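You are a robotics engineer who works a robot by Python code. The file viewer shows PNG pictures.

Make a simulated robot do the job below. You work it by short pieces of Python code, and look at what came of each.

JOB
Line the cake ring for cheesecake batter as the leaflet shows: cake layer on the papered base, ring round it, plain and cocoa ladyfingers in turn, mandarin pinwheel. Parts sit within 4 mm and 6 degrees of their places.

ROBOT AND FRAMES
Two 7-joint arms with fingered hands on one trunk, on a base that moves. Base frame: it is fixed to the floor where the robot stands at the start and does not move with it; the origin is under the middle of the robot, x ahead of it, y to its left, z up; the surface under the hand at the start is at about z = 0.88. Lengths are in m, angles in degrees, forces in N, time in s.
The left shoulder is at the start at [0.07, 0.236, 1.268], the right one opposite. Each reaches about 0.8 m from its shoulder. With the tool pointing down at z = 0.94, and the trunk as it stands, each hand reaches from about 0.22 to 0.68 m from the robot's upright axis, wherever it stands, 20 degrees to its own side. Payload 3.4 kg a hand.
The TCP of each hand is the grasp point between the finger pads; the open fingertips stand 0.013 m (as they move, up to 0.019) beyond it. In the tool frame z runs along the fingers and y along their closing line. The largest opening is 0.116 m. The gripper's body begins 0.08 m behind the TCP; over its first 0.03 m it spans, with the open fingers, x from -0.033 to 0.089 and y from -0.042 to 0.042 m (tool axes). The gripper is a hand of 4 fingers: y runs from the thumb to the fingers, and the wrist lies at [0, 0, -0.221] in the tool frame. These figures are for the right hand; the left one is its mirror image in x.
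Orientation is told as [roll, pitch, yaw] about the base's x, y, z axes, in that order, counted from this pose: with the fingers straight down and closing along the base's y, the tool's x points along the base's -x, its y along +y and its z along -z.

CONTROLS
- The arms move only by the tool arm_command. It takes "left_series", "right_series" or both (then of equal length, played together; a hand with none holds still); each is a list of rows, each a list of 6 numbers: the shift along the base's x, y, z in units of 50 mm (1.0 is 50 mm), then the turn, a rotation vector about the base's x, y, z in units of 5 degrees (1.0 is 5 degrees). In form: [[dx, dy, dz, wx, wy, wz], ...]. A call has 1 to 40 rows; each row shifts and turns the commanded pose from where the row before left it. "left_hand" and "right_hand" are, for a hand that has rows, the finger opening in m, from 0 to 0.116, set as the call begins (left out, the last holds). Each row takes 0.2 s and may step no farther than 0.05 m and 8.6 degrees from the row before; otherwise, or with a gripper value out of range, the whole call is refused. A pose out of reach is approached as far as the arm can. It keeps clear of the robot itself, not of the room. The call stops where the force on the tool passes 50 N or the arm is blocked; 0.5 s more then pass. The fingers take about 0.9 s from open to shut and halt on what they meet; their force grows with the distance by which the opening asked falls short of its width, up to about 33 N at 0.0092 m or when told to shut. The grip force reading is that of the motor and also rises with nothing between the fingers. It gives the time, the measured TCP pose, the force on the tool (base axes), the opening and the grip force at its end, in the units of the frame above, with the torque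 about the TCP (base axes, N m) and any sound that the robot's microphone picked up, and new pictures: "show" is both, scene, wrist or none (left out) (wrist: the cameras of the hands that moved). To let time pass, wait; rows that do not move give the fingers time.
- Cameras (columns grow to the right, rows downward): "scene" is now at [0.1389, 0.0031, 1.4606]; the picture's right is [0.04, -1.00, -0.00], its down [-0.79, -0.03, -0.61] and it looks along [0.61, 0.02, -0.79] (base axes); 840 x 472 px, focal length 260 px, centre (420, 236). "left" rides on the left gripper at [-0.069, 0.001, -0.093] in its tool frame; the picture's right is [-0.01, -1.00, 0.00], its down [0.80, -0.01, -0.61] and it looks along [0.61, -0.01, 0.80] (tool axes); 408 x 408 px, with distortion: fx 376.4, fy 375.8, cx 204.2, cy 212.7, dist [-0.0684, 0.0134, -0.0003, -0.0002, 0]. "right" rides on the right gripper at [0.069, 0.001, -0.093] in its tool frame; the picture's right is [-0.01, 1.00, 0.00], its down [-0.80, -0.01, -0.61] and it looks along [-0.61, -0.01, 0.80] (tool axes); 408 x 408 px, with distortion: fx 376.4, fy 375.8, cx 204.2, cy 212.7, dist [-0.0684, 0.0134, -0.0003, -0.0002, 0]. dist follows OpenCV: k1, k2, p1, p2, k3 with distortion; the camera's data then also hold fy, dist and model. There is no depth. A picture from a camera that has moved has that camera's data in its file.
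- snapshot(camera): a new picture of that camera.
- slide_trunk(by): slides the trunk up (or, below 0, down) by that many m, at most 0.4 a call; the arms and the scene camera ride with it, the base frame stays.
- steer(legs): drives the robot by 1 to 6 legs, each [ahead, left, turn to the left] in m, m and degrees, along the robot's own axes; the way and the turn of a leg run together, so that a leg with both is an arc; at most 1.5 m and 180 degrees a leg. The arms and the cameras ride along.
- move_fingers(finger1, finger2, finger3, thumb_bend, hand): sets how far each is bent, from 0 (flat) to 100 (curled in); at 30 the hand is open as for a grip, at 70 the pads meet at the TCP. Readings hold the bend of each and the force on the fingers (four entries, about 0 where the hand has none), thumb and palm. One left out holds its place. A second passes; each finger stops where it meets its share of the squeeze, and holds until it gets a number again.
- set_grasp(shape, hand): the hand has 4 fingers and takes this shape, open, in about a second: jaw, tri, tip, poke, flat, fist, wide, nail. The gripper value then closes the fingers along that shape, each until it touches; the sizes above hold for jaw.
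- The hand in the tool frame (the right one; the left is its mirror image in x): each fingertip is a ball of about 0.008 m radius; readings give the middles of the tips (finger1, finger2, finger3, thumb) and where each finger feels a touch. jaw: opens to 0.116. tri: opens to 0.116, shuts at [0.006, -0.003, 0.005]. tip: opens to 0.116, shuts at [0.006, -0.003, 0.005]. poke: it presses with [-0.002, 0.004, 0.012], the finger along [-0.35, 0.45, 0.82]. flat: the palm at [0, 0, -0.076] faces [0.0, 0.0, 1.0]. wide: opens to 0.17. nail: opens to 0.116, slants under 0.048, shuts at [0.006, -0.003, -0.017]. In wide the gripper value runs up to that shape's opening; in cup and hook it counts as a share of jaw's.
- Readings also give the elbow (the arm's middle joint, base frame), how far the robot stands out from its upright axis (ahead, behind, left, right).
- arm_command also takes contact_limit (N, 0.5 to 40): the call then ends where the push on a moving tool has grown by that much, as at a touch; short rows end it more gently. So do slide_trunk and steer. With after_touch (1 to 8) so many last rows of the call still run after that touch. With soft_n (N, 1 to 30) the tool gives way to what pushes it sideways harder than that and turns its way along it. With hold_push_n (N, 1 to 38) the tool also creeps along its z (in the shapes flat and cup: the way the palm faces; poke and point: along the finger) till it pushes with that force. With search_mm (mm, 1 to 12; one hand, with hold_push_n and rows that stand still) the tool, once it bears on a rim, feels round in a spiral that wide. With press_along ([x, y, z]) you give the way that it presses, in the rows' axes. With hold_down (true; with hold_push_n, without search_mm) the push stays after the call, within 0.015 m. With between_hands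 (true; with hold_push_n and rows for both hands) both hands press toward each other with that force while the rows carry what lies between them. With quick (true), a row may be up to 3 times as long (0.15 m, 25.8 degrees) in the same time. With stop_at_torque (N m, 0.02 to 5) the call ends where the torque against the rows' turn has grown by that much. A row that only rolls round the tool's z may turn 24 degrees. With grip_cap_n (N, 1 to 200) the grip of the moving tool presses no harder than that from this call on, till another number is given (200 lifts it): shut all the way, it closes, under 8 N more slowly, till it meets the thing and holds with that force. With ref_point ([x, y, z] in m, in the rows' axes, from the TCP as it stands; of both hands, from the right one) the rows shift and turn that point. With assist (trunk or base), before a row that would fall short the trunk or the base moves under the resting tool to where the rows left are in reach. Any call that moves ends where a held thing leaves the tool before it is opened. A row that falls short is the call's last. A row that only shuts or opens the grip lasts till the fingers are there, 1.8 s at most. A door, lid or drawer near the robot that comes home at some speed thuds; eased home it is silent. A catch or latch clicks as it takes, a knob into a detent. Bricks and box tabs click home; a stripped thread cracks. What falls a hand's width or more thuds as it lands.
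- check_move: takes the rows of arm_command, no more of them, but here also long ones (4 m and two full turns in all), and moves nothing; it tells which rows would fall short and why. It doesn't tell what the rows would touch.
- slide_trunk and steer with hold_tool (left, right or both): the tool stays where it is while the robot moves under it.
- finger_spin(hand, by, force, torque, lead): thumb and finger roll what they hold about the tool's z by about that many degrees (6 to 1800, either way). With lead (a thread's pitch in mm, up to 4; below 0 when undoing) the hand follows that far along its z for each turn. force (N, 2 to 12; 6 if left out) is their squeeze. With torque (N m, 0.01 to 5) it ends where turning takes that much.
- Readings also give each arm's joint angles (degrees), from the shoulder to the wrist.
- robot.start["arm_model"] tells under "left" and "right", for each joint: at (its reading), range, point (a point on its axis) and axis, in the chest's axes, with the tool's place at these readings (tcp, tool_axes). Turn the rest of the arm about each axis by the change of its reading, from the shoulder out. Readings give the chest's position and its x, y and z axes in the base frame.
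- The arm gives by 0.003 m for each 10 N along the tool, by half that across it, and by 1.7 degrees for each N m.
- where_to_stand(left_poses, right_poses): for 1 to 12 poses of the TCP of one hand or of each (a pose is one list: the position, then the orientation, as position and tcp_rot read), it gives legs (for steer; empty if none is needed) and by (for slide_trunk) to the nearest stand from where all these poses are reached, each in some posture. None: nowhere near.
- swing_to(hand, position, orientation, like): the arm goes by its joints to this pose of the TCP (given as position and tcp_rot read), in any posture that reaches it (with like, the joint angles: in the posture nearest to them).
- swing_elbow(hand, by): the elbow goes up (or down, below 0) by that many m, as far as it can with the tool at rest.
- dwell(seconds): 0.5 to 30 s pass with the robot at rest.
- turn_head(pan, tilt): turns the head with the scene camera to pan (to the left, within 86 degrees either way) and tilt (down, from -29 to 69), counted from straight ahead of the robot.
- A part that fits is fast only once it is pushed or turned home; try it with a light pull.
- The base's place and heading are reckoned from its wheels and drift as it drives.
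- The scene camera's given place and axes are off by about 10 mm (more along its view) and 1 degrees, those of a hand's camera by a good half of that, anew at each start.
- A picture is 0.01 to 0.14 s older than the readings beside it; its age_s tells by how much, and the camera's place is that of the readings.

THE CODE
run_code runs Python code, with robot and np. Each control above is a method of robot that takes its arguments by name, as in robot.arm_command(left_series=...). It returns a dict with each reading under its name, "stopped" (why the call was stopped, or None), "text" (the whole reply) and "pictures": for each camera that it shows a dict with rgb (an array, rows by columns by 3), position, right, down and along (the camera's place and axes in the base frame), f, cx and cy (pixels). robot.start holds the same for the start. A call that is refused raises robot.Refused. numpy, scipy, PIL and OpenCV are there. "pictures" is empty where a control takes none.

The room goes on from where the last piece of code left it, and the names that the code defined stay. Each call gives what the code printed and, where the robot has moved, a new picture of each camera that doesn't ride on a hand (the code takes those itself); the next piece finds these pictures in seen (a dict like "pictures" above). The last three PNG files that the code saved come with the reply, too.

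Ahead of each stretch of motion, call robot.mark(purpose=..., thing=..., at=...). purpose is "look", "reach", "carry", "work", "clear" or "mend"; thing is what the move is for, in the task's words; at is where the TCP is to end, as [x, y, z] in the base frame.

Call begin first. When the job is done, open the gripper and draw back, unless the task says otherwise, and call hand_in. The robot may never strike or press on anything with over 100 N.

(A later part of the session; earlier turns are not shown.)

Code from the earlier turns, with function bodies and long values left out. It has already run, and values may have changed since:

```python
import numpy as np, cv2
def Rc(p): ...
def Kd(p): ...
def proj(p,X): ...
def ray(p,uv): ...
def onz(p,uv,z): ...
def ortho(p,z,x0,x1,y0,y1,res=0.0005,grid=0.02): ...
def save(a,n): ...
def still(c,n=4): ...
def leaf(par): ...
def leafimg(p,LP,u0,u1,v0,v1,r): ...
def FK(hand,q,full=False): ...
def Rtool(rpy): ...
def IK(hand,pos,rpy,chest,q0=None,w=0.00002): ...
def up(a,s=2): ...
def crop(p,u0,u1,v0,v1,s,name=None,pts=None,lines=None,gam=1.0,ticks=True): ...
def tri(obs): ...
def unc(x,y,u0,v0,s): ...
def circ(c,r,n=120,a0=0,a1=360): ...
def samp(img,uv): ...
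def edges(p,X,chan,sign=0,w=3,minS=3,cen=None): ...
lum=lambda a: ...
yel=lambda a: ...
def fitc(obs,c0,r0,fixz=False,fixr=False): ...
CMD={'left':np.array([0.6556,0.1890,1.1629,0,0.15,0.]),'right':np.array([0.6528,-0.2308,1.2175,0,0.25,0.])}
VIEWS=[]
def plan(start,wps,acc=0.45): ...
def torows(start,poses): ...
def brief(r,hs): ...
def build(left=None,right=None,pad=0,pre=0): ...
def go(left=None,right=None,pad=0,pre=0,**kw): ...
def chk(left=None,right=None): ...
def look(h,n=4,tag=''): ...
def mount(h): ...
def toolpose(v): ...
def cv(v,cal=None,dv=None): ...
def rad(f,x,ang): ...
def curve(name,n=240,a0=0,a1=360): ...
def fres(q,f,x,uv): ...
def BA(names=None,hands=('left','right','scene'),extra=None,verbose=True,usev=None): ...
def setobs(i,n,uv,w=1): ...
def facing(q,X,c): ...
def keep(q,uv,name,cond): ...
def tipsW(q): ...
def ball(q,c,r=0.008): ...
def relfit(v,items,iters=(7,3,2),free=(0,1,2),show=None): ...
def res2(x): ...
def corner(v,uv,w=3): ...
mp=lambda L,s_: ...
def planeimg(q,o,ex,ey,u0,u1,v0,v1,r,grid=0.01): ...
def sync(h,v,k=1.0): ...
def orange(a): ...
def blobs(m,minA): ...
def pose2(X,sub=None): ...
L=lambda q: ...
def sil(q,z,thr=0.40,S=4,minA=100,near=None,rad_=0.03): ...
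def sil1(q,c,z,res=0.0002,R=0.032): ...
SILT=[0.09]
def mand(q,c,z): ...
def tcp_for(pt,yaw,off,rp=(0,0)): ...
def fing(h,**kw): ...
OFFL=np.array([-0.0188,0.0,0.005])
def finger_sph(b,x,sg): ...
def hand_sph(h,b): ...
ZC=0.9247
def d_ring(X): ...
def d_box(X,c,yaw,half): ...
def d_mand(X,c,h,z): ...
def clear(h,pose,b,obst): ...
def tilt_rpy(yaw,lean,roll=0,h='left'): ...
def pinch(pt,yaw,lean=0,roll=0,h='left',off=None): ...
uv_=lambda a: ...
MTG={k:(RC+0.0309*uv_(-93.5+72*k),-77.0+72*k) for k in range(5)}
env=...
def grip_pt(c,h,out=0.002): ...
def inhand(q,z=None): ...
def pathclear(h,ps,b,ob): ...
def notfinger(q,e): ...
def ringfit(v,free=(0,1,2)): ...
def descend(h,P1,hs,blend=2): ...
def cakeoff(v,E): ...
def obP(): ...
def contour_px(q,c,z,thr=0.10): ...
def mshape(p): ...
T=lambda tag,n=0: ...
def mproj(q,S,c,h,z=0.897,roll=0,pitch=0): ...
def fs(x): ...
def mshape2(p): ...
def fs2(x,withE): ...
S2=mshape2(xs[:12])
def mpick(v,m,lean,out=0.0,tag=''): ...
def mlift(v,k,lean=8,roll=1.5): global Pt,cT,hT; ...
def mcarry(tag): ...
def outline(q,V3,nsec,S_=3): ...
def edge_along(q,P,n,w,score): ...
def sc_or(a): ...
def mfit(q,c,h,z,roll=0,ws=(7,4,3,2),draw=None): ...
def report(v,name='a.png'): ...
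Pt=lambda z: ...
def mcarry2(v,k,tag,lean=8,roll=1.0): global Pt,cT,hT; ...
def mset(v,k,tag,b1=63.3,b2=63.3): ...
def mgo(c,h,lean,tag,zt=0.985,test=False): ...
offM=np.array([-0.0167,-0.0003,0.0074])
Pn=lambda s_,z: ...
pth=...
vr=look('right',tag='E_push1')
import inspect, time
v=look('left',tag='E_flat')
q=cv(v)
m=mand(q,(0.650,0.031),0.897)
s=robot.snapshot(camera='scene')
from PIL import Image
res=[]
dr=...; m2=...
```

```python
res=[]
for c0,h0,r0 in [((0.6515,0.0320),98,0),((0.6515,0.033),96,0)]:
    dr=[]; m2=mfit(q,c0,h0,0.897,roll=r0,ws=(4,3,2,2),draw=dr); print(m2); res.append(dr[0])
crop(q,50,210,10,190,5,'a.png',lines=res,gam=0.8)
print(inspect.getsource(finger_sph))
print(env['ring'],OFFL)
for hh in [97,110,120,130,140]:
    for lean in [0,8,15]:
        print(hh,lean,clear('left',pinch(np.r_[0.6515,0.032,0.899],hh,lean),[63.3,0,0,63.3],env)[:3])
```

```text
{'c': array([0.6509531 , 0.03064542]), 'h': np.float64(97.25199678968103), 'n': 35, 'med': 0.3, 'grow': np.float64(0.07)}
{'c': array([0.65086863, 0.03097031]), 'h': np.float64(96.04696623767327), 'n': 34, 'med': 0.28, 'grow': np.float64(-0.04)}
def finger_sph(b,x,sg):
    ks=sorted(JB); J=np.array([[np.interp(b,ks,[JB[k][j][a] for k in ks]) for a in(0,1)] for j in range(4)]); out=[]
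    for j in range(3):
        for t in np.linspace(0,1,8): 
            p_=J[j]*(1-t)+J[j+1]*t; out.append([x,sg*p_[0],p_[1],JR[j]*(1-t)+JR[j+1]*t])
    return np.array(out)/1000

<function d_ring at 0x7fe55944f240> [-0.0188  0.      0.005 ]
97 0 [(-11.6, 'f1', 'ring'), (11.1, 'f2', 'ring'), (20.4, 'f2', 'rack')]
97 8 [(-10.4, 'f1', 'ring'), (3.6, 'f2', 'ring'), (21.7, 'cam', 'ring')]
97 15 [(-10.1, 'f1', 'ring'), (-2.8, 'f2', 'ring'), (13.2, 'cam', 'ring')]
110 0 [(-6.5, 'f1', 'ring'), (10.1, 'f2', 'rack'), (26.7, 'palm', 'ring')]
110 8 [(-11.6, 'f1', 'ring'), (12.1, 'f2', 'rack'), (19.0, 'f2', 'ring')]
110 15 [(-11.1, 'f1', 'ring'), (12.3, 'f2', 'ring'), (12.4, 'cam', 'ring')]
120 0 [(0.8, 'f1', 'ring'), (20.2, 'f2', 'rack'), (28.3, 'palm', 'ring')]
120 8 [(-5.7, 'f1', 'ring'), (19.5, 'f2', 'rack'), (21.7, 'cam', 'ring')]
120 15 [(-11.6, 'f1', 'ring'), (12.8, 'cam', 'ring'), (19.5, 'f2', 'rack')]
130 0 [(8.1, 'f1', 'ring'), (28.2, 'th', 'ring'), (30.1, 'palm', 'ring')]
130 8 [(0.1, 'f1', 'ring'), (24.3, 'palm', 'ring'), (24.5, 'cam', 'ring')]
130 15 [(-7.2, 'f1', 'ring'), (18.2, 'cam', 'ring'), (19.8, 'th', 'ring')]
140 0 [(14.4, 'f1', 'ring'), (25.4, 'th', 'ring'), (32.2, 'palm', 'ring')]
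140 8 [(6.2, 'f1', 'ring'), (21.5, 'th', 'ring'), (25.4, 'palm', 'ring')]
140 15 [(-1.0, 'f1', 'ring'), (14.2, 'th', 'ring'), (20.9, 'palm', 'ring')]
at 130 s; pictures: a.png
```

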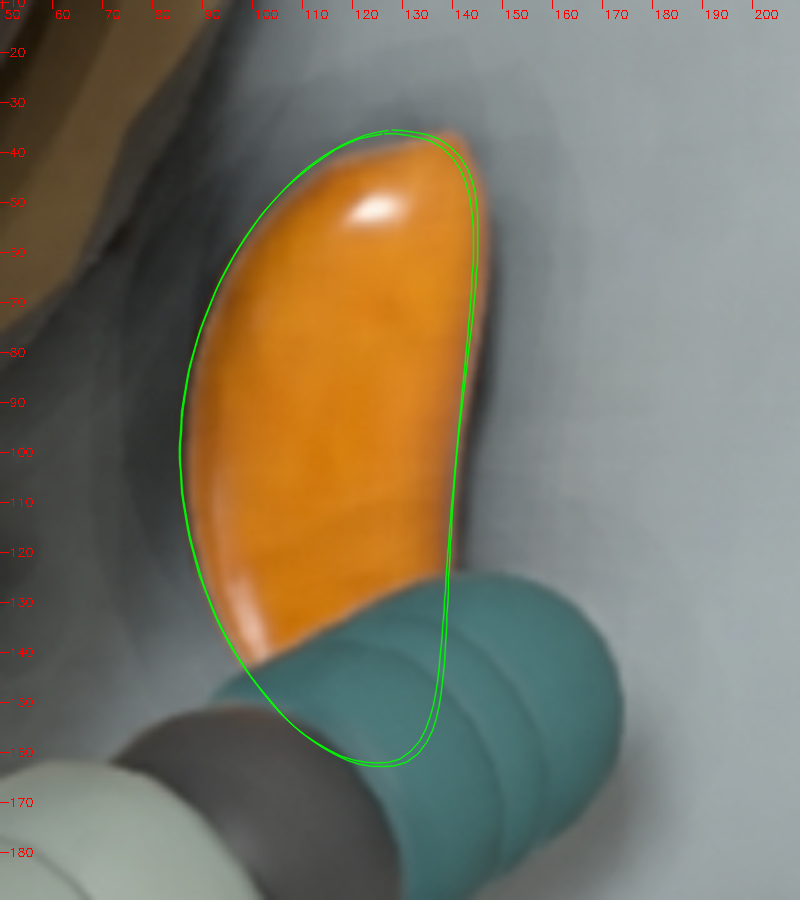

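```python
from scipy.spatial import ConvexHull
H2=S2[:,:2][ConvexHull(S2[:,:2]).vertices]
def near(Pl):
    A=H2; B=np.roll(H2,-1,0); t=np.clip(((Pl-A)*(B-A)).sum(1)/((B-A)**2).sum(1),0,1); X=A+(B-A)*t[:,None]; d=np.linalg.norm(X-Pl,axis=1); i=d.argmin(); return X[i],d[i]
def push(c,h,p0,p1,mu=0.3,cc=0.010,rb=0.0078):
    c=np.array(c,float); h=np.radians(h); N=int(np.linalg.norm(p1-p0)/0.0002); st=(p1-p0)/N
    for i in range(N):
        p=p0+st*(i+1); R=np.array([[np.cos(h),-np.sin(h)],[np.sin(h),np.cos(h)]]); Pl=R.T@(p-c); X,d=near(Pl)
        if d>=rb: continue
        n=(X-Pl)/d; t=np.array([-n[1],n[0]]); pen=rb-d; rp=np.array([-X[1],X[0]]); M=np.eye(2)+np.outer(rp,rp)/cc**2
        vp=R.T@st; f=np.linalg.solve(M,vp)
        if f@n<=0 or abs(f@t)>mu*(f@n): f=n+mu*np.sign(f@t)*t
        f=f*pen/((M@f)@n); c=c+R@f; h+=rp@f/cc**2
    return c,np.degrees(h)
cE=np.array([0.6509,0.0307]); hE=96.7
env2=dict(env); env2['m']=lambda X:d_mand(X,cE,hE,0.897); env2['peg']=lambda X:np.hypot(np.maximum(np.linalg.norm(X[:,:2]-[0.621,0.012],axis=1)-0.006,0),np.maximum(X[:,2]-0.898,0))
for s_ in [-0.008,-0.011,-0.014]:
  for dirn in [0,15]:
    p0=cE+s_*uv_(hE)+0.0195*uv_(hE+90)
    for L in [0.016,0.022]:
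        p1=p0+L*uv_(dirn); o=[]
        for mu,cc in [(0.15,0.008),(0.3,0.010),(0.8,0.012)]:
            c_,h_=push(cE,hE,p0,p1,mu,cc); o.append((np.round(c_,4).tolist(),round(h_),clear('left',pinch(np.r_[c_,0.899],h_,8),[63.3,0,0,63.3],env)[0][0]))
        print(s_,dirn,L,o)
  for yaw,lean in [(115,0),(120,0),(125,0),(130,0),(120,-5)]:
    mid=p0-0.0185*uv_(yaw+90); print('   ',yaw,lean,clear('left',pinch(np.r_[mid,0.900],yaw,lean),[63.3,0,0,63.3],env2))
```

```text
-0.008 0 0.016 [([0.659, 0.0351], 129, 2.5), ([0.6601, 0.0343], 125, 1.5), ([0.6609, 0.0336], 120, -0.2)]
-0.008 0 0.022 [([0.6612, 0.0373], 140, 9.5), ([0.6632, 0.0363], 135, 8.7), ([0.6652, 0.0348], 132, 9.0)]
-0.008 15 0.016 [([0.661, 0.037], 120, -2.3), ([0.6614, 0.0367], 115, -4.8), ([0.6619, 0.0362], 112, -6.4)]
-0.008 15 0.022 [([0.6651, 0.0399], 132, 6.2), ([0.6659, 0.0394], 125, 3.0), ([0.6666, 0.0387], 120, 0.6)]
    115 0 [(-1.4, 'f1', 'ring'), (0.1, 'th', 'm'), (0.4, 'f1', 'peg'), (3.1, 'f1', 'm')]
    120 0 [(-1.3, 'th', 'm'), (0.3, 'f1', 'peg'), (0.8, 'f1', 'ring'), (3.1, 'f1', 'm')]
    125 0 [(-2.7, 'th', 'm'), (0.3, 'f1', 'peg'), (2.9, 'f1', 'ring'), (3.2, 'f1', 'm')]
    130 0 [(-4.4, 'th', 'm'), (0.3, 'f1', 'peg'), (3.2, 'f1', 'm'), (4.7, 'f1', 'ring')]
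    120 -5 [(-1.3, 'th', 'm'), (0.3, 'f1', 'peg'), (3.1, 'f1', 'm'), (4.4, 'f1', 'ring')]
-0.011 0 0.016 [([0.6565, 0.0345], 130, 1.7), ([0.6576, 0.034], 126, 0.6), ([0.6587, 0.0333], 122, -0.1)]
-0.011 0 0.022 [([0.6578, 0.0362], 141, 8.3), ([0.6598, 0.0357], 137, 7.4), ([0.6623, 0.0342], 136, 9.6)]
-0.011 15 0.016 [([0.6585, 0.0367], 126, -0.2), ([0.6592, 0.0366], 120, -3.2), ([0.6599, 0.0362], 116, -5.0)]
-0.011 15 0.022 [([0.6614, 0.0396], 141, 8.7), ([0.6627, 0.0392], 134, 5.6), ([0.6639, 0.0387], 127, 2.9)]
    115 0 [(-0.7, 'f1', 'peg'), (-0.3, 'th', 'm'), (1.3, 'f1', 'ring'), (3.2, 'f1', 'm')]
    120 0 [(-1.0, 'th', 'm'), (-0.7, 'f1', 'peg'), (3.3, 'f1', 'm'), (3.4, 'f1', 'ring')]
    125 0 [(-2.7, 'th', 'm'), (-0.7, 'f1', 'peg'), (3.3, 'f1', 'm'), (5.5, 'f1', 'ring')]
    130 0 [(-4.3, 'th', 'm'), (-0.7, 'f1', 'peg'), (3.3, 'f1', 'm'), (7.2, 'f1', 'ring')]
    120 -5 [(-1.0, 'th', 'm'), (-0.7, 'f1', 'peg'), (3.3, 'f1', 'm'), (7.0, 'f1', 'ring')]
-0.014 0 0.016 [([0.6545, 0.0335], 127, -0.6), ([0.6555, 0.0332], 124, -1.6), ([0.6567, 0.0325], 122, -1.4)]
-0.014 0 0.022 [([0.6554, 0.0347], 138, 5.7), ([0.657, 0.0345], 134, 4.7), ([0.6593, 0.0334], 134, 6.9)]
-0.014 15 0.016 [([0.6562, 0.0359], 128, -0.3), ([0.657, 0.0359], 122, -3.2), ([0.6579, 0.0356], 118, -4.9)]
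-0.014 15 0.022 [([0.6582, 0.0384], 143, 8.6), ([0.6597, 0.0381], 137, 5.9), ([0.6611, 0.0378], 131, 3.5)]
    115 0 [(-1.2, 'f1', 'peg'), (-0.1, 'th', 'm'), (3.9, 'f1', 'm'), (3.9, 'f1', 'ring')]
    120 0 [(-1.4, 'th', 'm'), (-1.2, 'f1', 'peg'), (3.9, 'f1', 'm'), (6.0, 'f1', 'ring')]
    125 0 [(-2.4, 'th', 'm'), (-1.2, 'f1', 'peg'), (3.9, 'f1', 'm'), (8.1, 'f1', 'ring')]
    130 0 [(-4.2, 'th', 'm'), (-1.2, 'f1', 'peg'), (4.0, 'f1', 'm'), (9.8, 'f1', 'ring')]
    120 -5 [(-1.4, 'th', 'm'), (-1.2, 'f1', 'peg'), (3.9, 'f1', 'm'), (9.7, 'f1', 'ring')]
at 130 s; pictures: none, as the robot has not moved
```

```python
for z in (0.894,0.897,0.900):
    print(z,onz(q,np.array([[27,130],[42,133],[27,116],[27,146]],float),z)[:,:2].round(4).tolist())
crop(q,0,100,80,180,8,'a.png',gam=0.55)
p0=cE-0.010*uv_(hE)+0.0188*uv_(hE+90); p1=p0+0.0205*uv_(0)
yaw0,yaw1=122,130
Pp=lambda p,z,yaw,lean:pinch(np.r_[p-0.0185*uv_(yaw+90),z],yaw,lean)
W=[(Pp(p0,0.9200,yaw0,-2),0.02,0.008),(Pp(p0,0.9012,yaw0,-2),0.008,0.002),(Pp(p1,0.9012,yaw1,0),0.006)]
ps=plan(CMD['left'],W); print(len(ps))
for P in ps: print(np.round(P,4),clear('left',P,[63.3,0,0,59.5],env2)[:3])
print([push(cE,hE,p0,p1,mu,cc) for mu,cc in [(0.15,0.008),(0.3,0.010),(0.8,0.012)]])
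```

```text
0.894 [[0.621, 0.0109], [0.6264, 0.0112], [0.6209, 0.0164], [0.6212, 0.0042]]
0.897 [[0.6221, 0.0126], [0.6274, 0.0129], [0.622, 0.018], [0.6222, 0.0061]]
0.9 [[0.6232, 0.0143], [0.6283, 0.0146], [0.623, 0.0196], [0.6233, 0.008]]
9
[ 6.835000e-01  1.790000e-02  9.277000e-01  0.000000e+00 -3.123000e-01
  1.084986e+02] [(11.2, 'f1', 'ring'), (11.7, 'f1', 'm'), (30.5, 'f3', 'leaf')]
[ 6.725000e-01  1.540000e-02  9.262000e-01  0.000000e+00 -1.074800e+00
  1.145982e+02] [(7.6, 'f1', 'ring'), (8.9, 'f1', 'm'), (25.8, 'f1', 'peg')]
[ 6.623000e-01  1.300000e-02  9.238000e-01  0.000000e+00 -1.778700e+00
  1.202295e+02] [(5.7, 'f1', 'ring'), (10.8, 'f1', 'm'), (16.5, 'th', 'm')]
[ 6.591e-01  1.230e-02  9.156e-01  0.000e+00 -2.000e+00  1.220e+02] [(5.2, 'f1', 'ring'), (7.2, 'f1', 'm'), (7.7, 'f1', 'peg')]
[ 6.591e-01  1.230e-02  9.077e-01  0.000e+00 -2.000e+00  1.220e+02] [(2.1, 'f1', 'peg'), (3.3, 'f1', 'm'), (4.4, 'th', 'm')]
[ 6.639000e-01  1.310000e-02  9.057000e-01  0.000000e+00 -1.547900e+00
  1.238086e+02] [(-1.6, 'f1', 'm'), (4.2, 'f1', 'peg'), (7.8, 'th', 'm')]
[ 6.698000e-01  1.420000e-02  9.059000e-01  0.000000e+00 -9.894000e-01
  1.260423e+02] [(-6.5, 'f1', 'm'), (8.7, 'f1', 'peg'), (12.5, 'f1', 'ring')]
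[ 6.75600e-01  1.53000e-02  9.06100e-01  0.00000e+00 -4.31000e-01
  1.28276e+02] [(-10.0, 'f1', 'm'), (13.5, 'f1', 'peg'), (16.9, 'f1', 'ring')]
[6.802e-01 1.610e-02 9.062e-01 0.000e+00 0.000e+00 1.300e+02] [(-9.6, 'f1', 'm'), (17.3, 'f1', 'peg'), (20.4, 'f1', 'ring')]
[(array([0.65882826, 0.03639936]), np.float64(141.3151590153313)), (array([0.66075583, 0.03562325]), np.float64(136.47977764276214)), (array([0.6628018, 0.0343622]), np.float64(133.13780981886595))]
at 130 s; pictures: a.png
```

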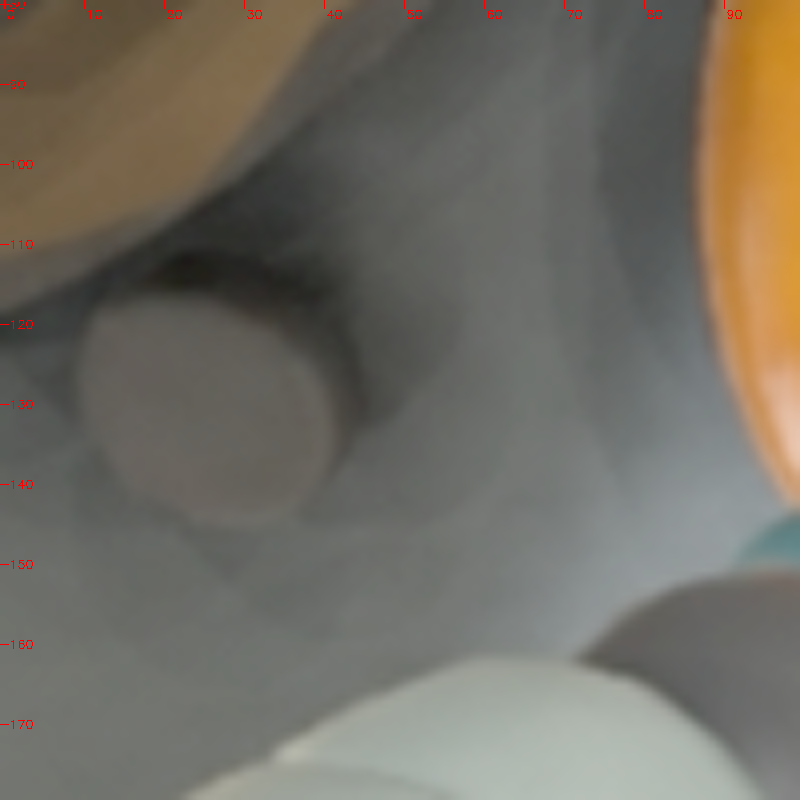

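```python
sync('left',v,1.0)
p1=p0+0.0215*uv_(0)
W=[(Pp(p0,0.9200,yaw0,-2),0.02,0.008),(Pp(p0,0.9010,yaw0,-2),0.008,0.002),(Pp(p1,0.9010,yaw1,0),0.006)]
robot.mark(purpose="mend",thing="mandarin",at=[float(x) for x in W[-1][0][:3]])
r=fing('left',thumb_bend=60.3)
r=go(left=W,contact_limit=3)
v=look('left',tag='E_sweep'); q=cv(v); print(tipsW(q)[[0,3]], r['left_bend'])
dr=[]; m2=mfit(q,(0.661,0.0356),137,0.897,draw=dr); print(m2)
crop(q,0,408,0,408,2.5,'a.png',lines=dr)
```

```text
sync left [-0.8 -0.   0.7] [-0.44 -0.14  0.2 ]
t 130.4 None pos [0.6876, 0.0185, 0.9288] F [0.0, 0.2, -0.6] bend [63.0, 0.0, 0.0, 60.0] ff [0.0, 0.1, 0.1, 0.1, 0.0, 0.1] gap 0.0255 grip 0.1 
   tips [[-0.0194, 0.0174, 0.004], [0.0195, 0.0921, -0.0106], [0.0182, -0.0958, -0.0147], [-0.0183, -0.0218, 0.0048]] touch None
rows 10 t 133.7 stopped None
  left [0.6805, 0.0163, 0.9057] [0.3, -0.3, 129.7] cmd [0.6812, 0.0161, 0.906, 0.0, 0.0, 130.0] F [0.4, 0.2, -0.5] gap 0.0255 grip 0.1 q [73.9, 3.4, -89.3, 51.5, -102.3, 79.9, 88.8]
   ["left joints allow a turn about the tool's z of: [260.0, -80.0]"]
[[0.65573583 0.01907291 0.90218192]
 [0.6865994  0.04325737 0.90116116]] [63.0, 0.0, 0.0, 60.0]
{'c': array([0.66563278, 0.03316438]), 'h': np.float64(137.16699674258064), 'n': 9, 'med': 0.6, 'grow': np.float64(0.01)}
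at 134 s; pictures: scene, a.png
```

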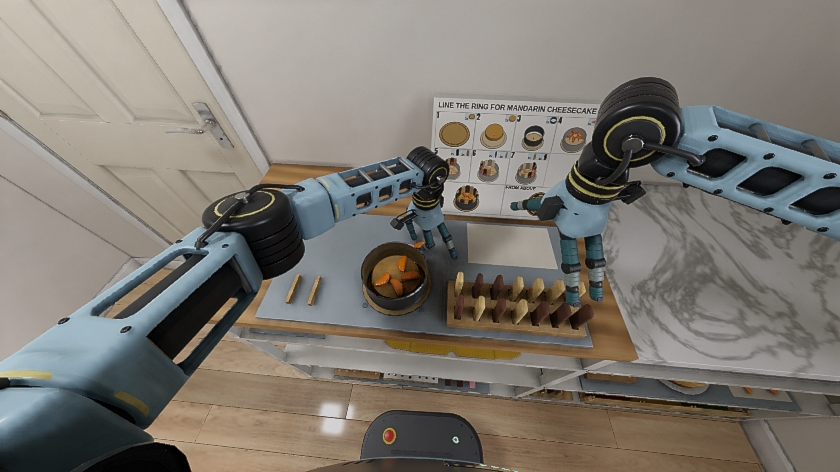

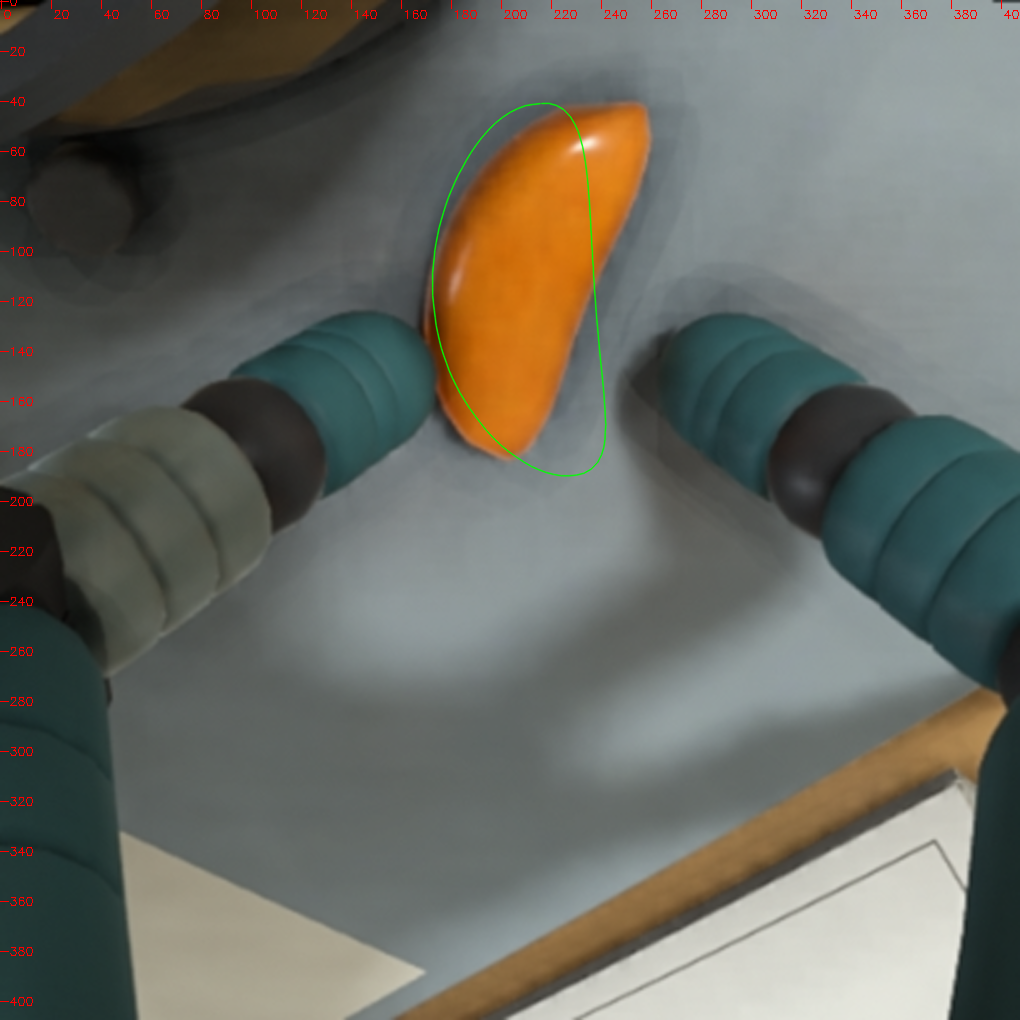

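```python
m=mand(q,(0.667,0.034),0.897); print({k:m[k] for k in m if k!='im'})
dr=[]; m2=mfit(q,m['c'],m['h'],0.897,draw=dr); print(m2)
crop(q,120,320,10,210,5,'a.png',lines=dr)
for lean in (0,4,6,8): print(lean,clear('left',pinch(np.r_[m2['c'],0.899],m2['h'],lean),[64,0,0,64],env)[:3])
cT,hT=MTG[2]
for lean in (0,4,6,8):
  for roll in (0,1.5,3): print('place',lean,roll,clear('left',pinch(np.r_[cT+0.0012*uv_(hT),ZC+0.009],hT,lean,roll),[63.8,0,0,63.3],obP())[:3])
```

```text
{'c': array([0.66378496, 0.03554565]), 'h': np.float64(112.12181021240464), 'sz': array([0.04425004, 0.01799114]), 'bd': np.float64(0.10706811652713973), 'cut': np.False_, 'view': np.float64(22.26984420836467)}
{'c': array([0.66350538, 0.03542053]), 'h': np.float64(112.39335961072783), 'n': 20, 'med': 0.09, 'grow': np.float64(-1.09)}
0 [(1.2, 'f1', 'ring'), (23.7, 'f2', 'rack'), (30.2, 'cam', 'ring')]
4 [(-1.4, 'f1', 'ring'), (23.9, 'f2', 'rack'), (26.1, 'cam', 'ring')]
6 [(-2.8, 'f1', 'ring'), (23.9, 'cam', 'ring'), (24.1, 'f2', 'rack')]
8 [(-4.0, 'f1', 'ring'), (21.5, 'cam', 'ring'), (24.1, 'f2', 'ring')]
place 0 0 [(-1.5, 'f2', 'ring'), (2.5, 'f1', 'm3'), (6.4, 'th', 'ring')]
place 0 1.5 [(-0.3, 'f2', 'ring'), (2.6, 'f1', 'm3'), (5.3, 'th', 'ring')]
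place 0 3 [(0.7, 'f2', 'ring'), (2.7, 'f1', 'm3'), (4.2, 'th', 'ring')]
place 4 0 [(0.2, 'f2', 'ring'), (2.5, 'f1', 'm3'), (5.3, 'th', 'ring')]
place 4 1.5 [(1.3, 'f2', 'ring'), (2.6, 'f1', 'm3'), (4.3, 'th', 'ring')]
place 4 3 [(2.4, 'f2', 'ring'), (2.7, 'f1', 'm3'), (3.2, 'th', 'ring')]
place 6 0 [(1.0, 'f2', 'ring'), (2.5, 'f1', 'm3'), (4.7, 'th', 'ring')]
place 6 1.5 [(2.1, 'f2', 'ring'), (2.6, 'f1', 'm3'), (3.7, 'th', 'ring')]
place 6 3 [(2.7, 'f1', 'm3'), (2.7, 'th', 'ring'), (3.3, 'f2', 'ring')]
place 8 0 [(1.8, 'f2', 'ring'), (2.5, 'f1', 'm3'), (4.1, 'th', 'ring')]
place 8 1.5 [(2.6, 'f1', 'm3'), (2.9, 'f2', 'ring'), (3.1, 'th', 'ring')]
place 8 3 [(2.1, 'th', 'ring'), (2.8, 'f1', 'm3'), (4.1, 'f2', 'ring')]
at 134 s; pictures: a.png
```

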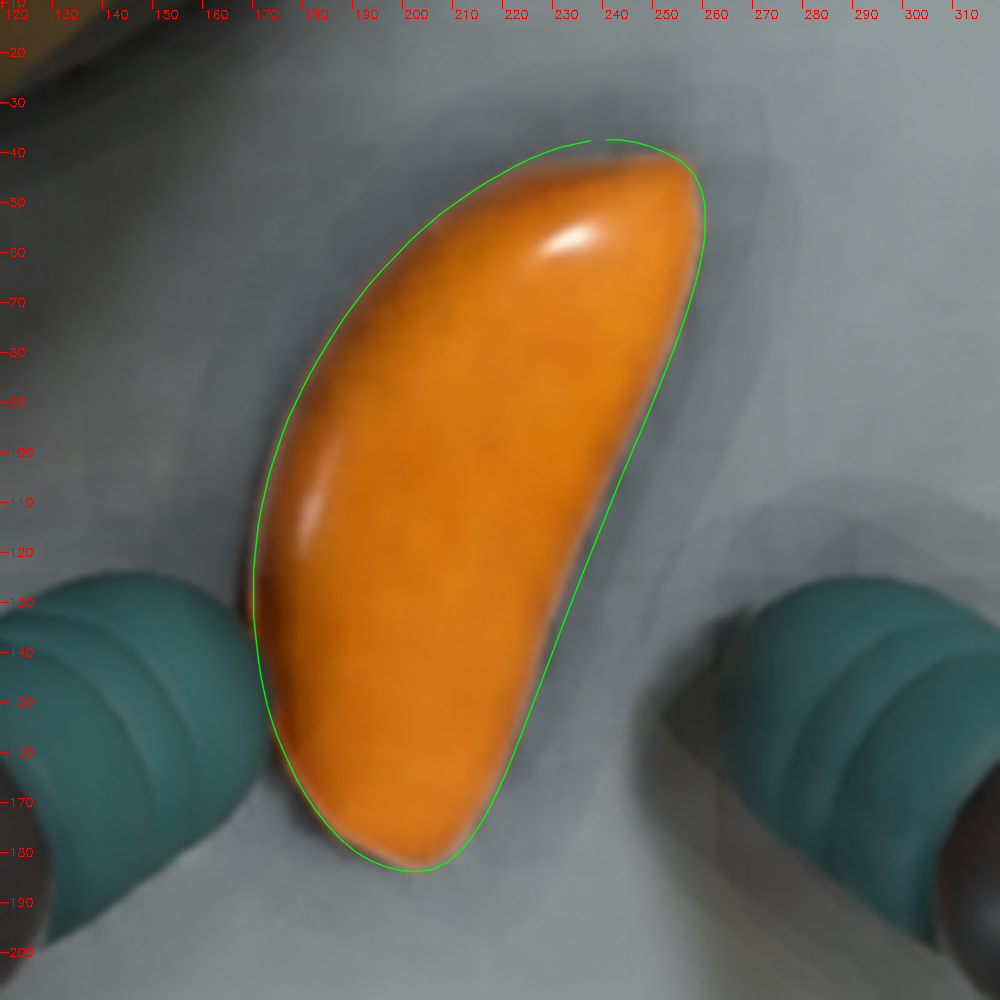

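```python
for mu,cc in [(0.3,0.014),(0.8,0.014),(0.8,0.016),(1.5,0.018)]:
    print(push(cE,hE,p0,p1-0.001*uv_(0),mu,cc))
sync('left',v,1.0)
pa=tipsW(q)[0][:2]; pb=pa+0.0105*uv_(0)
cE2,hE2=m2['c'],m2['h']
for mu,cc in [(0.8,0.014),(0.8,0.016)]:
    c_,h_=push(cE2,hE2,pa,pb,mu,cc); print(c_,h_,clear('left',pinch(np.r_[c_,0.899],h_,7),[64,0,0,64],env)[:2])
Pb=pinch(np.r_[pb,0.9015],124,7,off=np.array([-0.0194,0.0174,0.004])); print(Pb,CMD['left'],clear('left',Pb,[63,0,0,60],env))
robot.mark(purpose="mend",thing="mandarin",at=[float(x) for x in Pb[:3]])
r=go(left=np.array([CMD['left']+(Pb-CMD['left'])*t for t in (0.2,0.5,0.8,1.0)]))
v=look('left',tag='E_sweep2'); q=cv(v); print(tipsW(q)[[0,3]], r['left_bend'])
m=mand(q,c_,0.897); print({k:m[k] for k in m if k!='im'})
dr=[]; m2=mfit(q,m['c'],m['h'],0.897,draw=dr); print(m2)
crop(q,0,408,0,408,2.5,'a.png',lines=dr)
print(clear('left',pinch(np.r_[m2['c'],0.899],m2['h'],7),[64,0,0,64],env)[:3])
```

```text
(array([0.66292396, 0.03507211]), np.float64(123.31811738591438))
(array([0.66385985, 0.03389712]), np.float64(126.82061686849752))
(array([0.66471635, 0.03348905]), np.float64(121.79911825025845))
(array([0.66537549, 0.03312725]), np.float64(117.88561507770528))
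sync left [ 0.4 -0.8 -0. ] [ 0.31 -0.28 -0.32]
[0.67107612 0.03728649] 136.6287156492492 [(16.2, 'f1', 'ring'), (22.7, 'cam', 'ring')]
[0.67190531 0.03712016] 133.2236292596815 [(14.9, 'f1', 'ring'), (22.7, 'cam', 'ring')]
[6.91155974e-01 1.32435534e-02 9.07834450e-01 0.00000000e+00
 7.00000000e+00 1.24000000e+02] [ 6.81542961e-01  1.52526603e-02  9.05992151e-01  3.14910124e-01
 -2.77695652e-01  1.29682360e+02] [(22.1, 'f1', 'ring'), (24.4, 'cam', 'ring'), (38.8, 'palm', 'ring'), (40.1, 'f3', 'leaf')]
rows 4 t 134.9 stopped None
  left [0.6923, 0.0151, 0.908] [-0.2, 7.2, 124.1] cmd [0.6912, 0.0132, 0.9078, 0.0, 7.0, 124.0] F [-0.4, 0.7, 0.2] gap 0.0255 grip 0.0 q [73.0, 9.5, -88.3, 59.7, -103.7, 73.3, 85.2]
   ["left joints allow a turn about the tool's z of: [250.0, -90.0]"]
[[0.66653052 0.01985987 0.90206513]
 [0.69966103 0.04085012 0.90154637]] [63.0, 0.0, 0.0, 60.0]
{'c': array([0.66898514, 0.03856364]), 'h': np.float64(121.66212177695847), 'sz': array([0.04448659, 0.01857072]), 'bd': np.float64(0.10963723627814179), 'cut': np.True_, 'view': np.float64(26.509330343270957)}
{'c': array([0.66856709, 0.03873538]), 'h': np.float64(120.98183145529188), 'n': 24, 'med': 0.45, 'grow': np.float64(0.08)}
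[(3.9, 'f1', 'ring'), (22.7, 'cam', 'ring'), (28.1, 'palm', 'ring')]
at 135 s; pictures: scene, a.png
```

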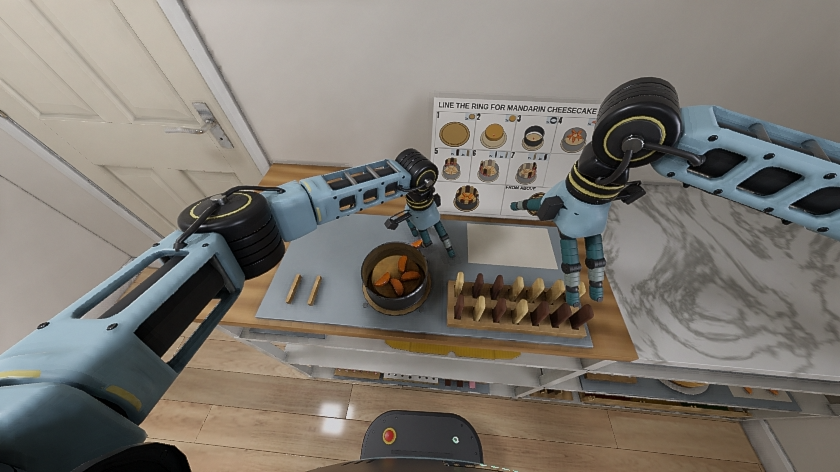

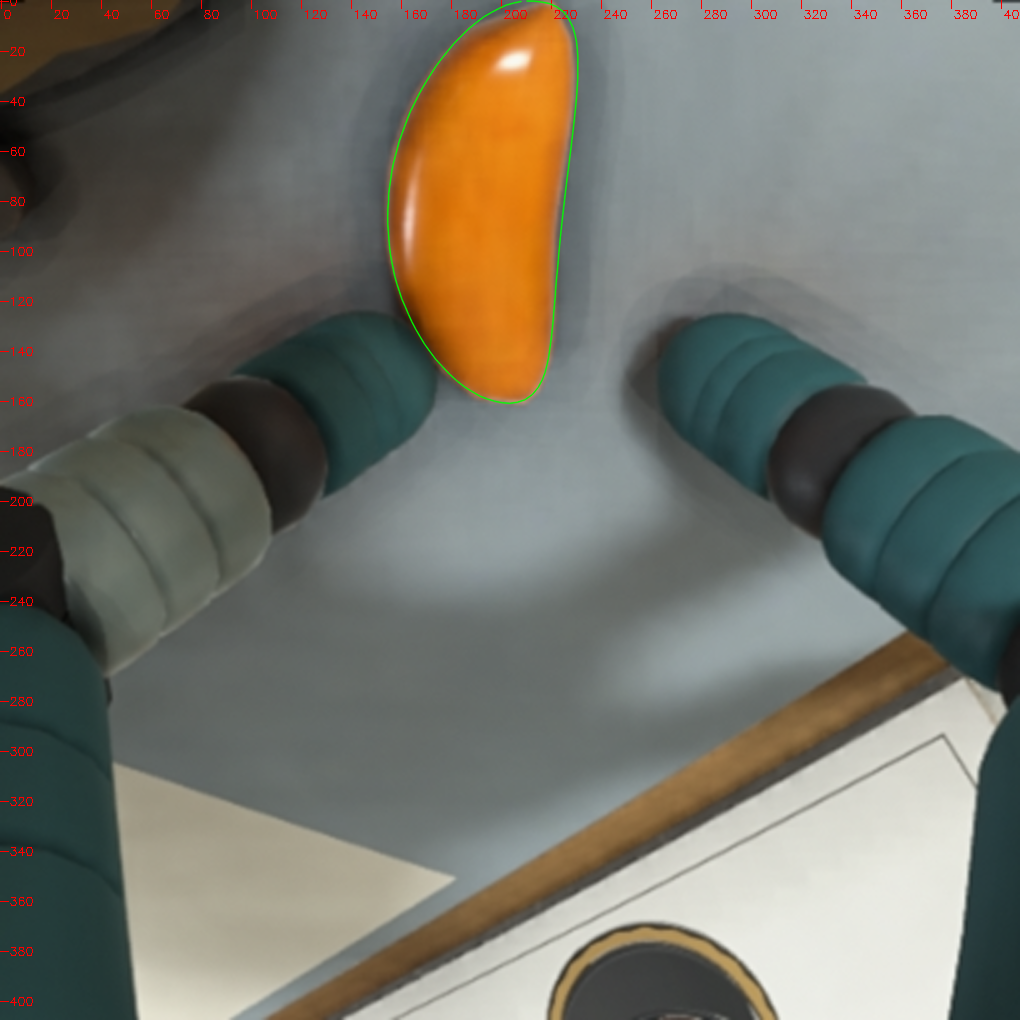

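```python
sync('left',v,1.0)
cE3=(m['c']+m2['c'])/2; hE3=121.3; lean=4.5
g=cE3+0.0008*uv_(hE3)+0.0016*uv_(hE3+90)
P1_=pinch(np.r_[g,0.8995],hE3,lean,0); P0_=CMD['left'].copy()
env2['m']=lambda X:d_mand(X,cE3,hE3,0.897)
d=P1_-P0_; al=d[:2]@uv_(hE3); sd=d[:2]@uv_(hE3+90); print(al,sd,d)
rows=[]
for fa,fs,z in [(0.08,0.45,0.0026),(0.3,0.9,0.0028),(0.6,1.0,0.0028),(0.88,1.0,0.0026),(1,1,0.0016),(1,1,0.0003),(1,1,-0.001),(1,1,-0.0022),(1,1,-0.0034)]:
    P=P0_+d*fa; P[:2]=P0_[:2]+al*fa*uv_(hE3)+sd*fs*uv_(hE3+90); P[2]=P1_[2]+z; rows.append(P); print(np.round(P,4),clear('left',P,[63,0,0,60],env2)[:3])
rows=np.array(rows)
assert clear('left',rows[5],[63,0,0,60],env)[0][0]>1.2
robot.mark(purpose="reach",thing="mandarin",at=[float(x) for x in P1_[:3]])
r=go(left=rows,contact_limit=2)
v=look('left',tag='E_at'); q=cv(v); print(tipsW(q)[[0,3]])
m,o_,d_=inhand(q,0.897); print('inhand',o_,(d_+180)%360-180,m['sz'])
crop(q,80,340,40,260,4,'a.png')
```

```text
sync left [0.3 0.8 0.7] [-0.2   0.2   0.07]
0.015213465536557915 0.008191485379187676 [-1.49029731e-02  8.74364676e-03 -2.56687975e-03  2.01876507e-01
 -2.70198621e+00 -2.77257765e+00]
[ 6.876000e-01  1.320000e-02  9.086000e-01 -1.857000e-01  6.985800e+00
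  1.238508e+02] [(1.7, 'f1', 'm'), (9.4, 'th', 'm'), (19.3, 'f1', 'ring')]
[ 6.828000e-01  1.410000e-02  9.088000e-01 -1.413000e-01  6.391400e+00
  1.232408e+02] [(4.2, 'f1', 'm'), (6.2, 'th', 'm'), (15.0, 'f1', 'ring')]
[ 6.79700e-01  1.76000e-02  9.08800e-01 -8.08000e-02  5.58080e+00
  1.22409e+02] [(4.5, 'f1', 'm'), (6.0, 'th', 'm'), (10.4, 'f1', 'ring')]
[ 6.775000e-01  2.130000e-02  9.086000e-01 -2.420000e-02  4.824200e+00
  1.216327e+02] [(3.5, 'f1', 'm'), (6.0, 'th', 'm'), (6.3, 'f1', 'ring')]
[6.765e-01 2.280e-02 9.076e-01 0.000e+00 4.500e+00 1.213e+02] [(3.2, 'f1', 'm'), (4.6, 'f1', 'ring'), (5.9, 'th', 'm')]
[6.765e-01 2.280e-02 9.063e-01 0.000e+00 4.500e+00 1.213e+02] [(3.0, 'f1', 'm'), (4.6, 'f1', 'ring'), (5.7, 'th', 'm')]
[6.765e-01 2.280e-02 9.050e-01 0.000e+00 4.500e+00 1.213e+02] [(2.8, 'f1', 'm'), (4.6, 'f1', 'ring'), (5.6, 'th', 'm')]
[6.765e-01 2.280e-02 9.038e-01 0.000e+00 4.500e+00 1.213e+02] [(2.8, 'f1', 'm'), (4.6, 'f1', 'ring'), (5.5, 'th', 'm')]
[6.765e-01 2.280e-02 9.026e-01 0.000e+00 4.500e+00 1.213e+02] [(2.8, 'f1', 'm'), (4.6, 'f1', 'ring'), (5.5, 'th', 'm')]
rows 9 t 137.2 stopped stopped in row 9 (left hand): the force on the tool changed by as much as was asked; the commanded pose now lies on the row's line, as far along as the tool got
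  left [0.6758, 0.0222, 0.9063] [0.1, 4.6, 121.3] cmd [0.6758, 0.0222, 0.9063, 0.1, 4.6, 121.3] F [-0.3, -0.2, 0.5] gap 0.0255 grip 0.0 q [73.1, 11.0, -89.2, 62.7, -103.2, 75.7, 83.9]
   ["left joints allow a turn about the tool's z of: [250.0, -90.0]", "stopped in row 9 (left hand): the force on the tool changed by as much as was asked; the commanded pose now lies on the row's line, as far along as the tool got"]
[[0.65133904 0.02937895 0.90092654]
 [0.68544227 0.0487378  0.9000932 ]]
inhand [-0.01739355 -0.00143555  0.00804118] -0.37104910488952214 [0.04526474 0.01827947]
at 137 s; pictures: scene, a.png
```

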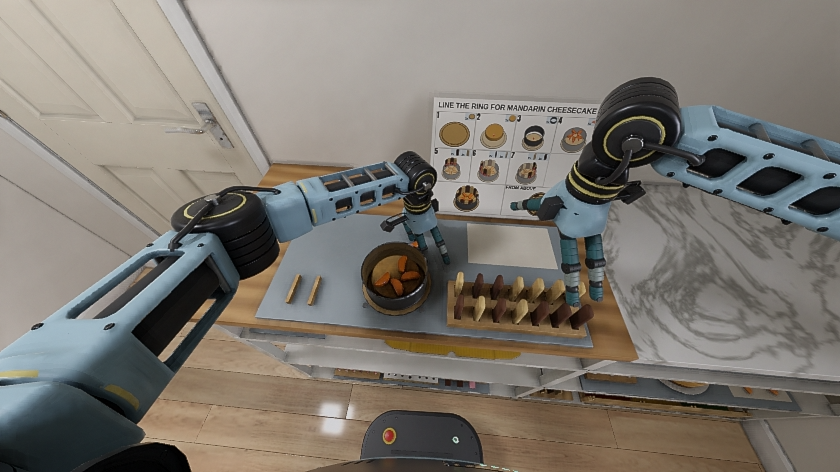

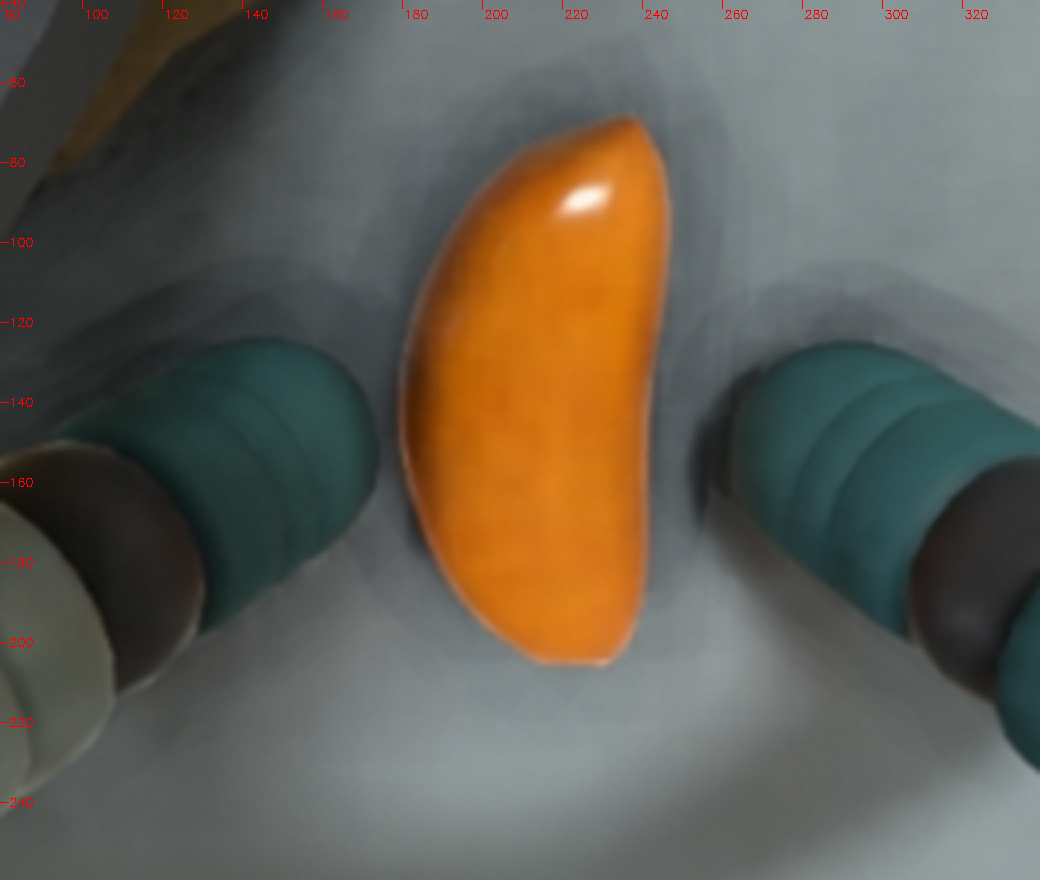

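```python
print('earlier offM',offM)
r=fing('left',finger1=80,thumb_bend=80)
v=look('left',tag='E_grip3'); q=cv(v); print(tipsW(q)[[0,3]])
crop(q,80,340,40,260,4,'a.png')
m,offM,dh=inhand(q,0.897); dh=(dh+180)%360-180; print('inhand',offM,dh,m['sz'])
crop(T('A_sq'),80,340,40,260,4,'b.png')
```

```text
earlier offM [-0.0167 -0.0003  0.0074]
t 138.4 None pos [0.6757, 0.0222, 0.9065] F [0.3, -0.5, -0.3] bend [66.0, 0.0, 0.0, 64.0] ff [2.8, 0.0, 0.0, 0.0, 2.4, 0.0] gap 0.0138 grip 2.6 
   tips [[-0.0185, 0.0143, 0.0048], [0.0195, 0.0921, -0.0106], [0.0182, -0.0958, -0.0147], [-0.0197, -0.0141, 0.0032]] touch [[-0.0181, 0.0076, 0.005], None, None, [-0.0193, -0.0094, 0.0054]]
[[0.65438198 0.03011985 0.90041228]
 [0.6779708  0.04600195 0.90178583]]
inhand [-0.0175713  -0.00130039  0.00823187] 0.5617744586273545 [0.04654603 0.01731473]
at 138 s; pictures: scene, a.png, b.png
```

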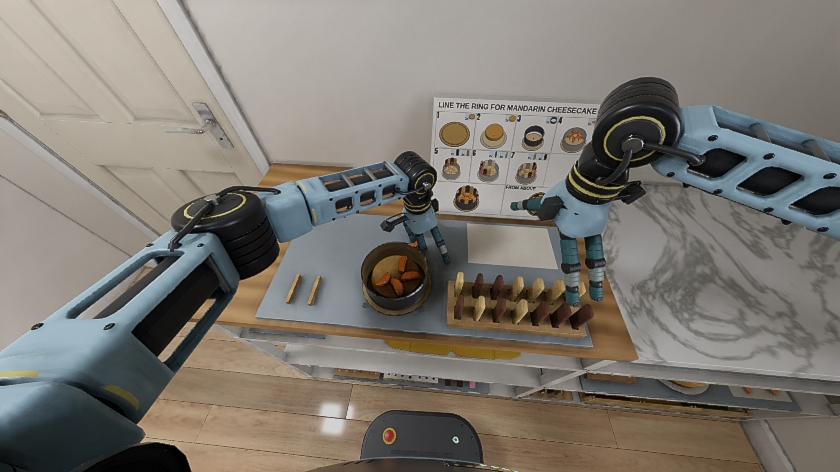

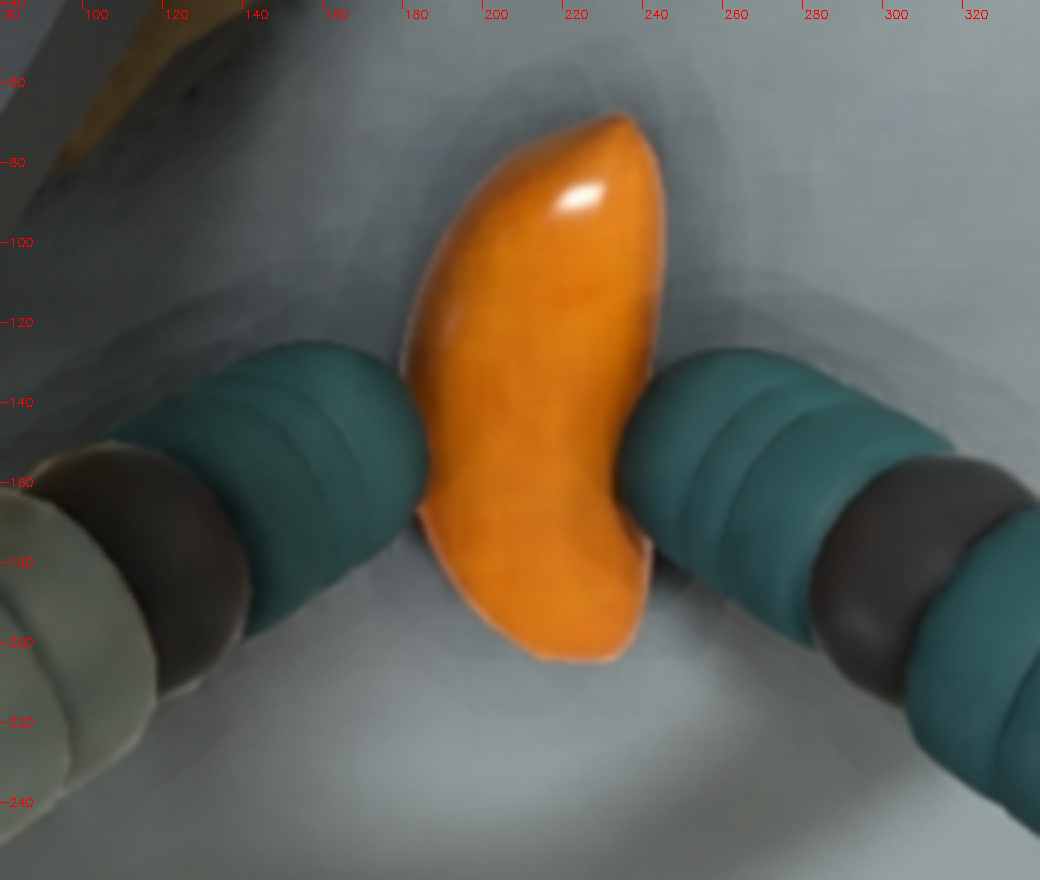

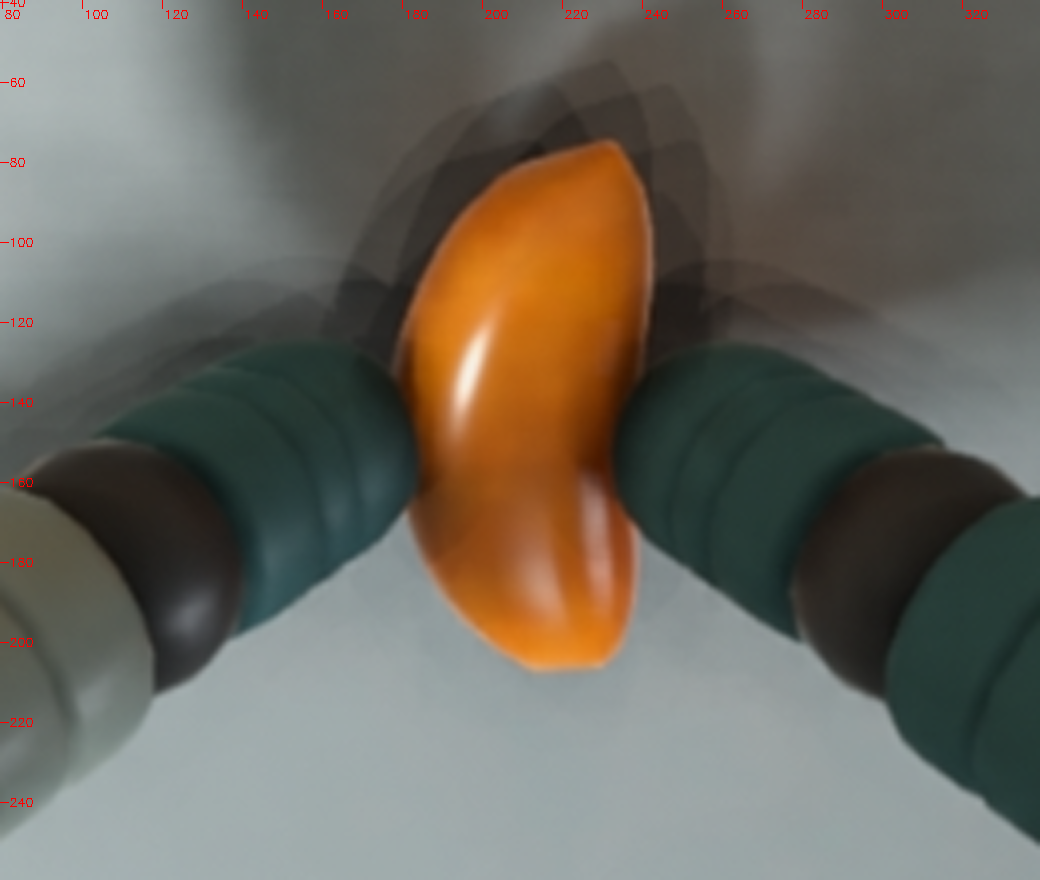

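```python
v=mlift(v,2,lean=7,roll=1.5)
```

```text
sync left [ 0.2 -0.1  0.3] [ 0.15  0.08 -0.  ]
place clearance [(3.1, 'f1', 'm3'), (4.3, 'f2', 'ring'), (4.8, 'th', 'ring'), (13.0, 'f3', 'ring')]
rows 2 t 139.3 stopped None
  left [0.677, 0.0244, 0.9174] [0.1, 4.7, 121.3] cmd [0.6759, 0.0222, 0.9165, 0.2046, 4.6561, 121.299] F [-0.4, -0.1, 0.4] gap 0.0137 grip 2.4 q [74.0, 11.6, -88.7, 64.0, -102.8, 76.7, 84.4]
   ["left joints allow a turn about the tool's z of: [250.0, -90.0]"]
0.0138 [0.0137, [66.0, 0.0, 0.0, 64.0], [[-0.0189, 0.0142, 0.003], [0.0195, 0.0921, -0.0106], [0.0182, -0.0958, -0.0147], [-0.0197, -0.0141, 0.0032]], [2.8, 0.0, 0.0, 0.1, 2.4, 0.0], [[-0.0183, 0.0079, 0.0054], None, None, [-0.019, -0.0085, 0.0061]]]
at 139 s; pictures: scene, a.png
```

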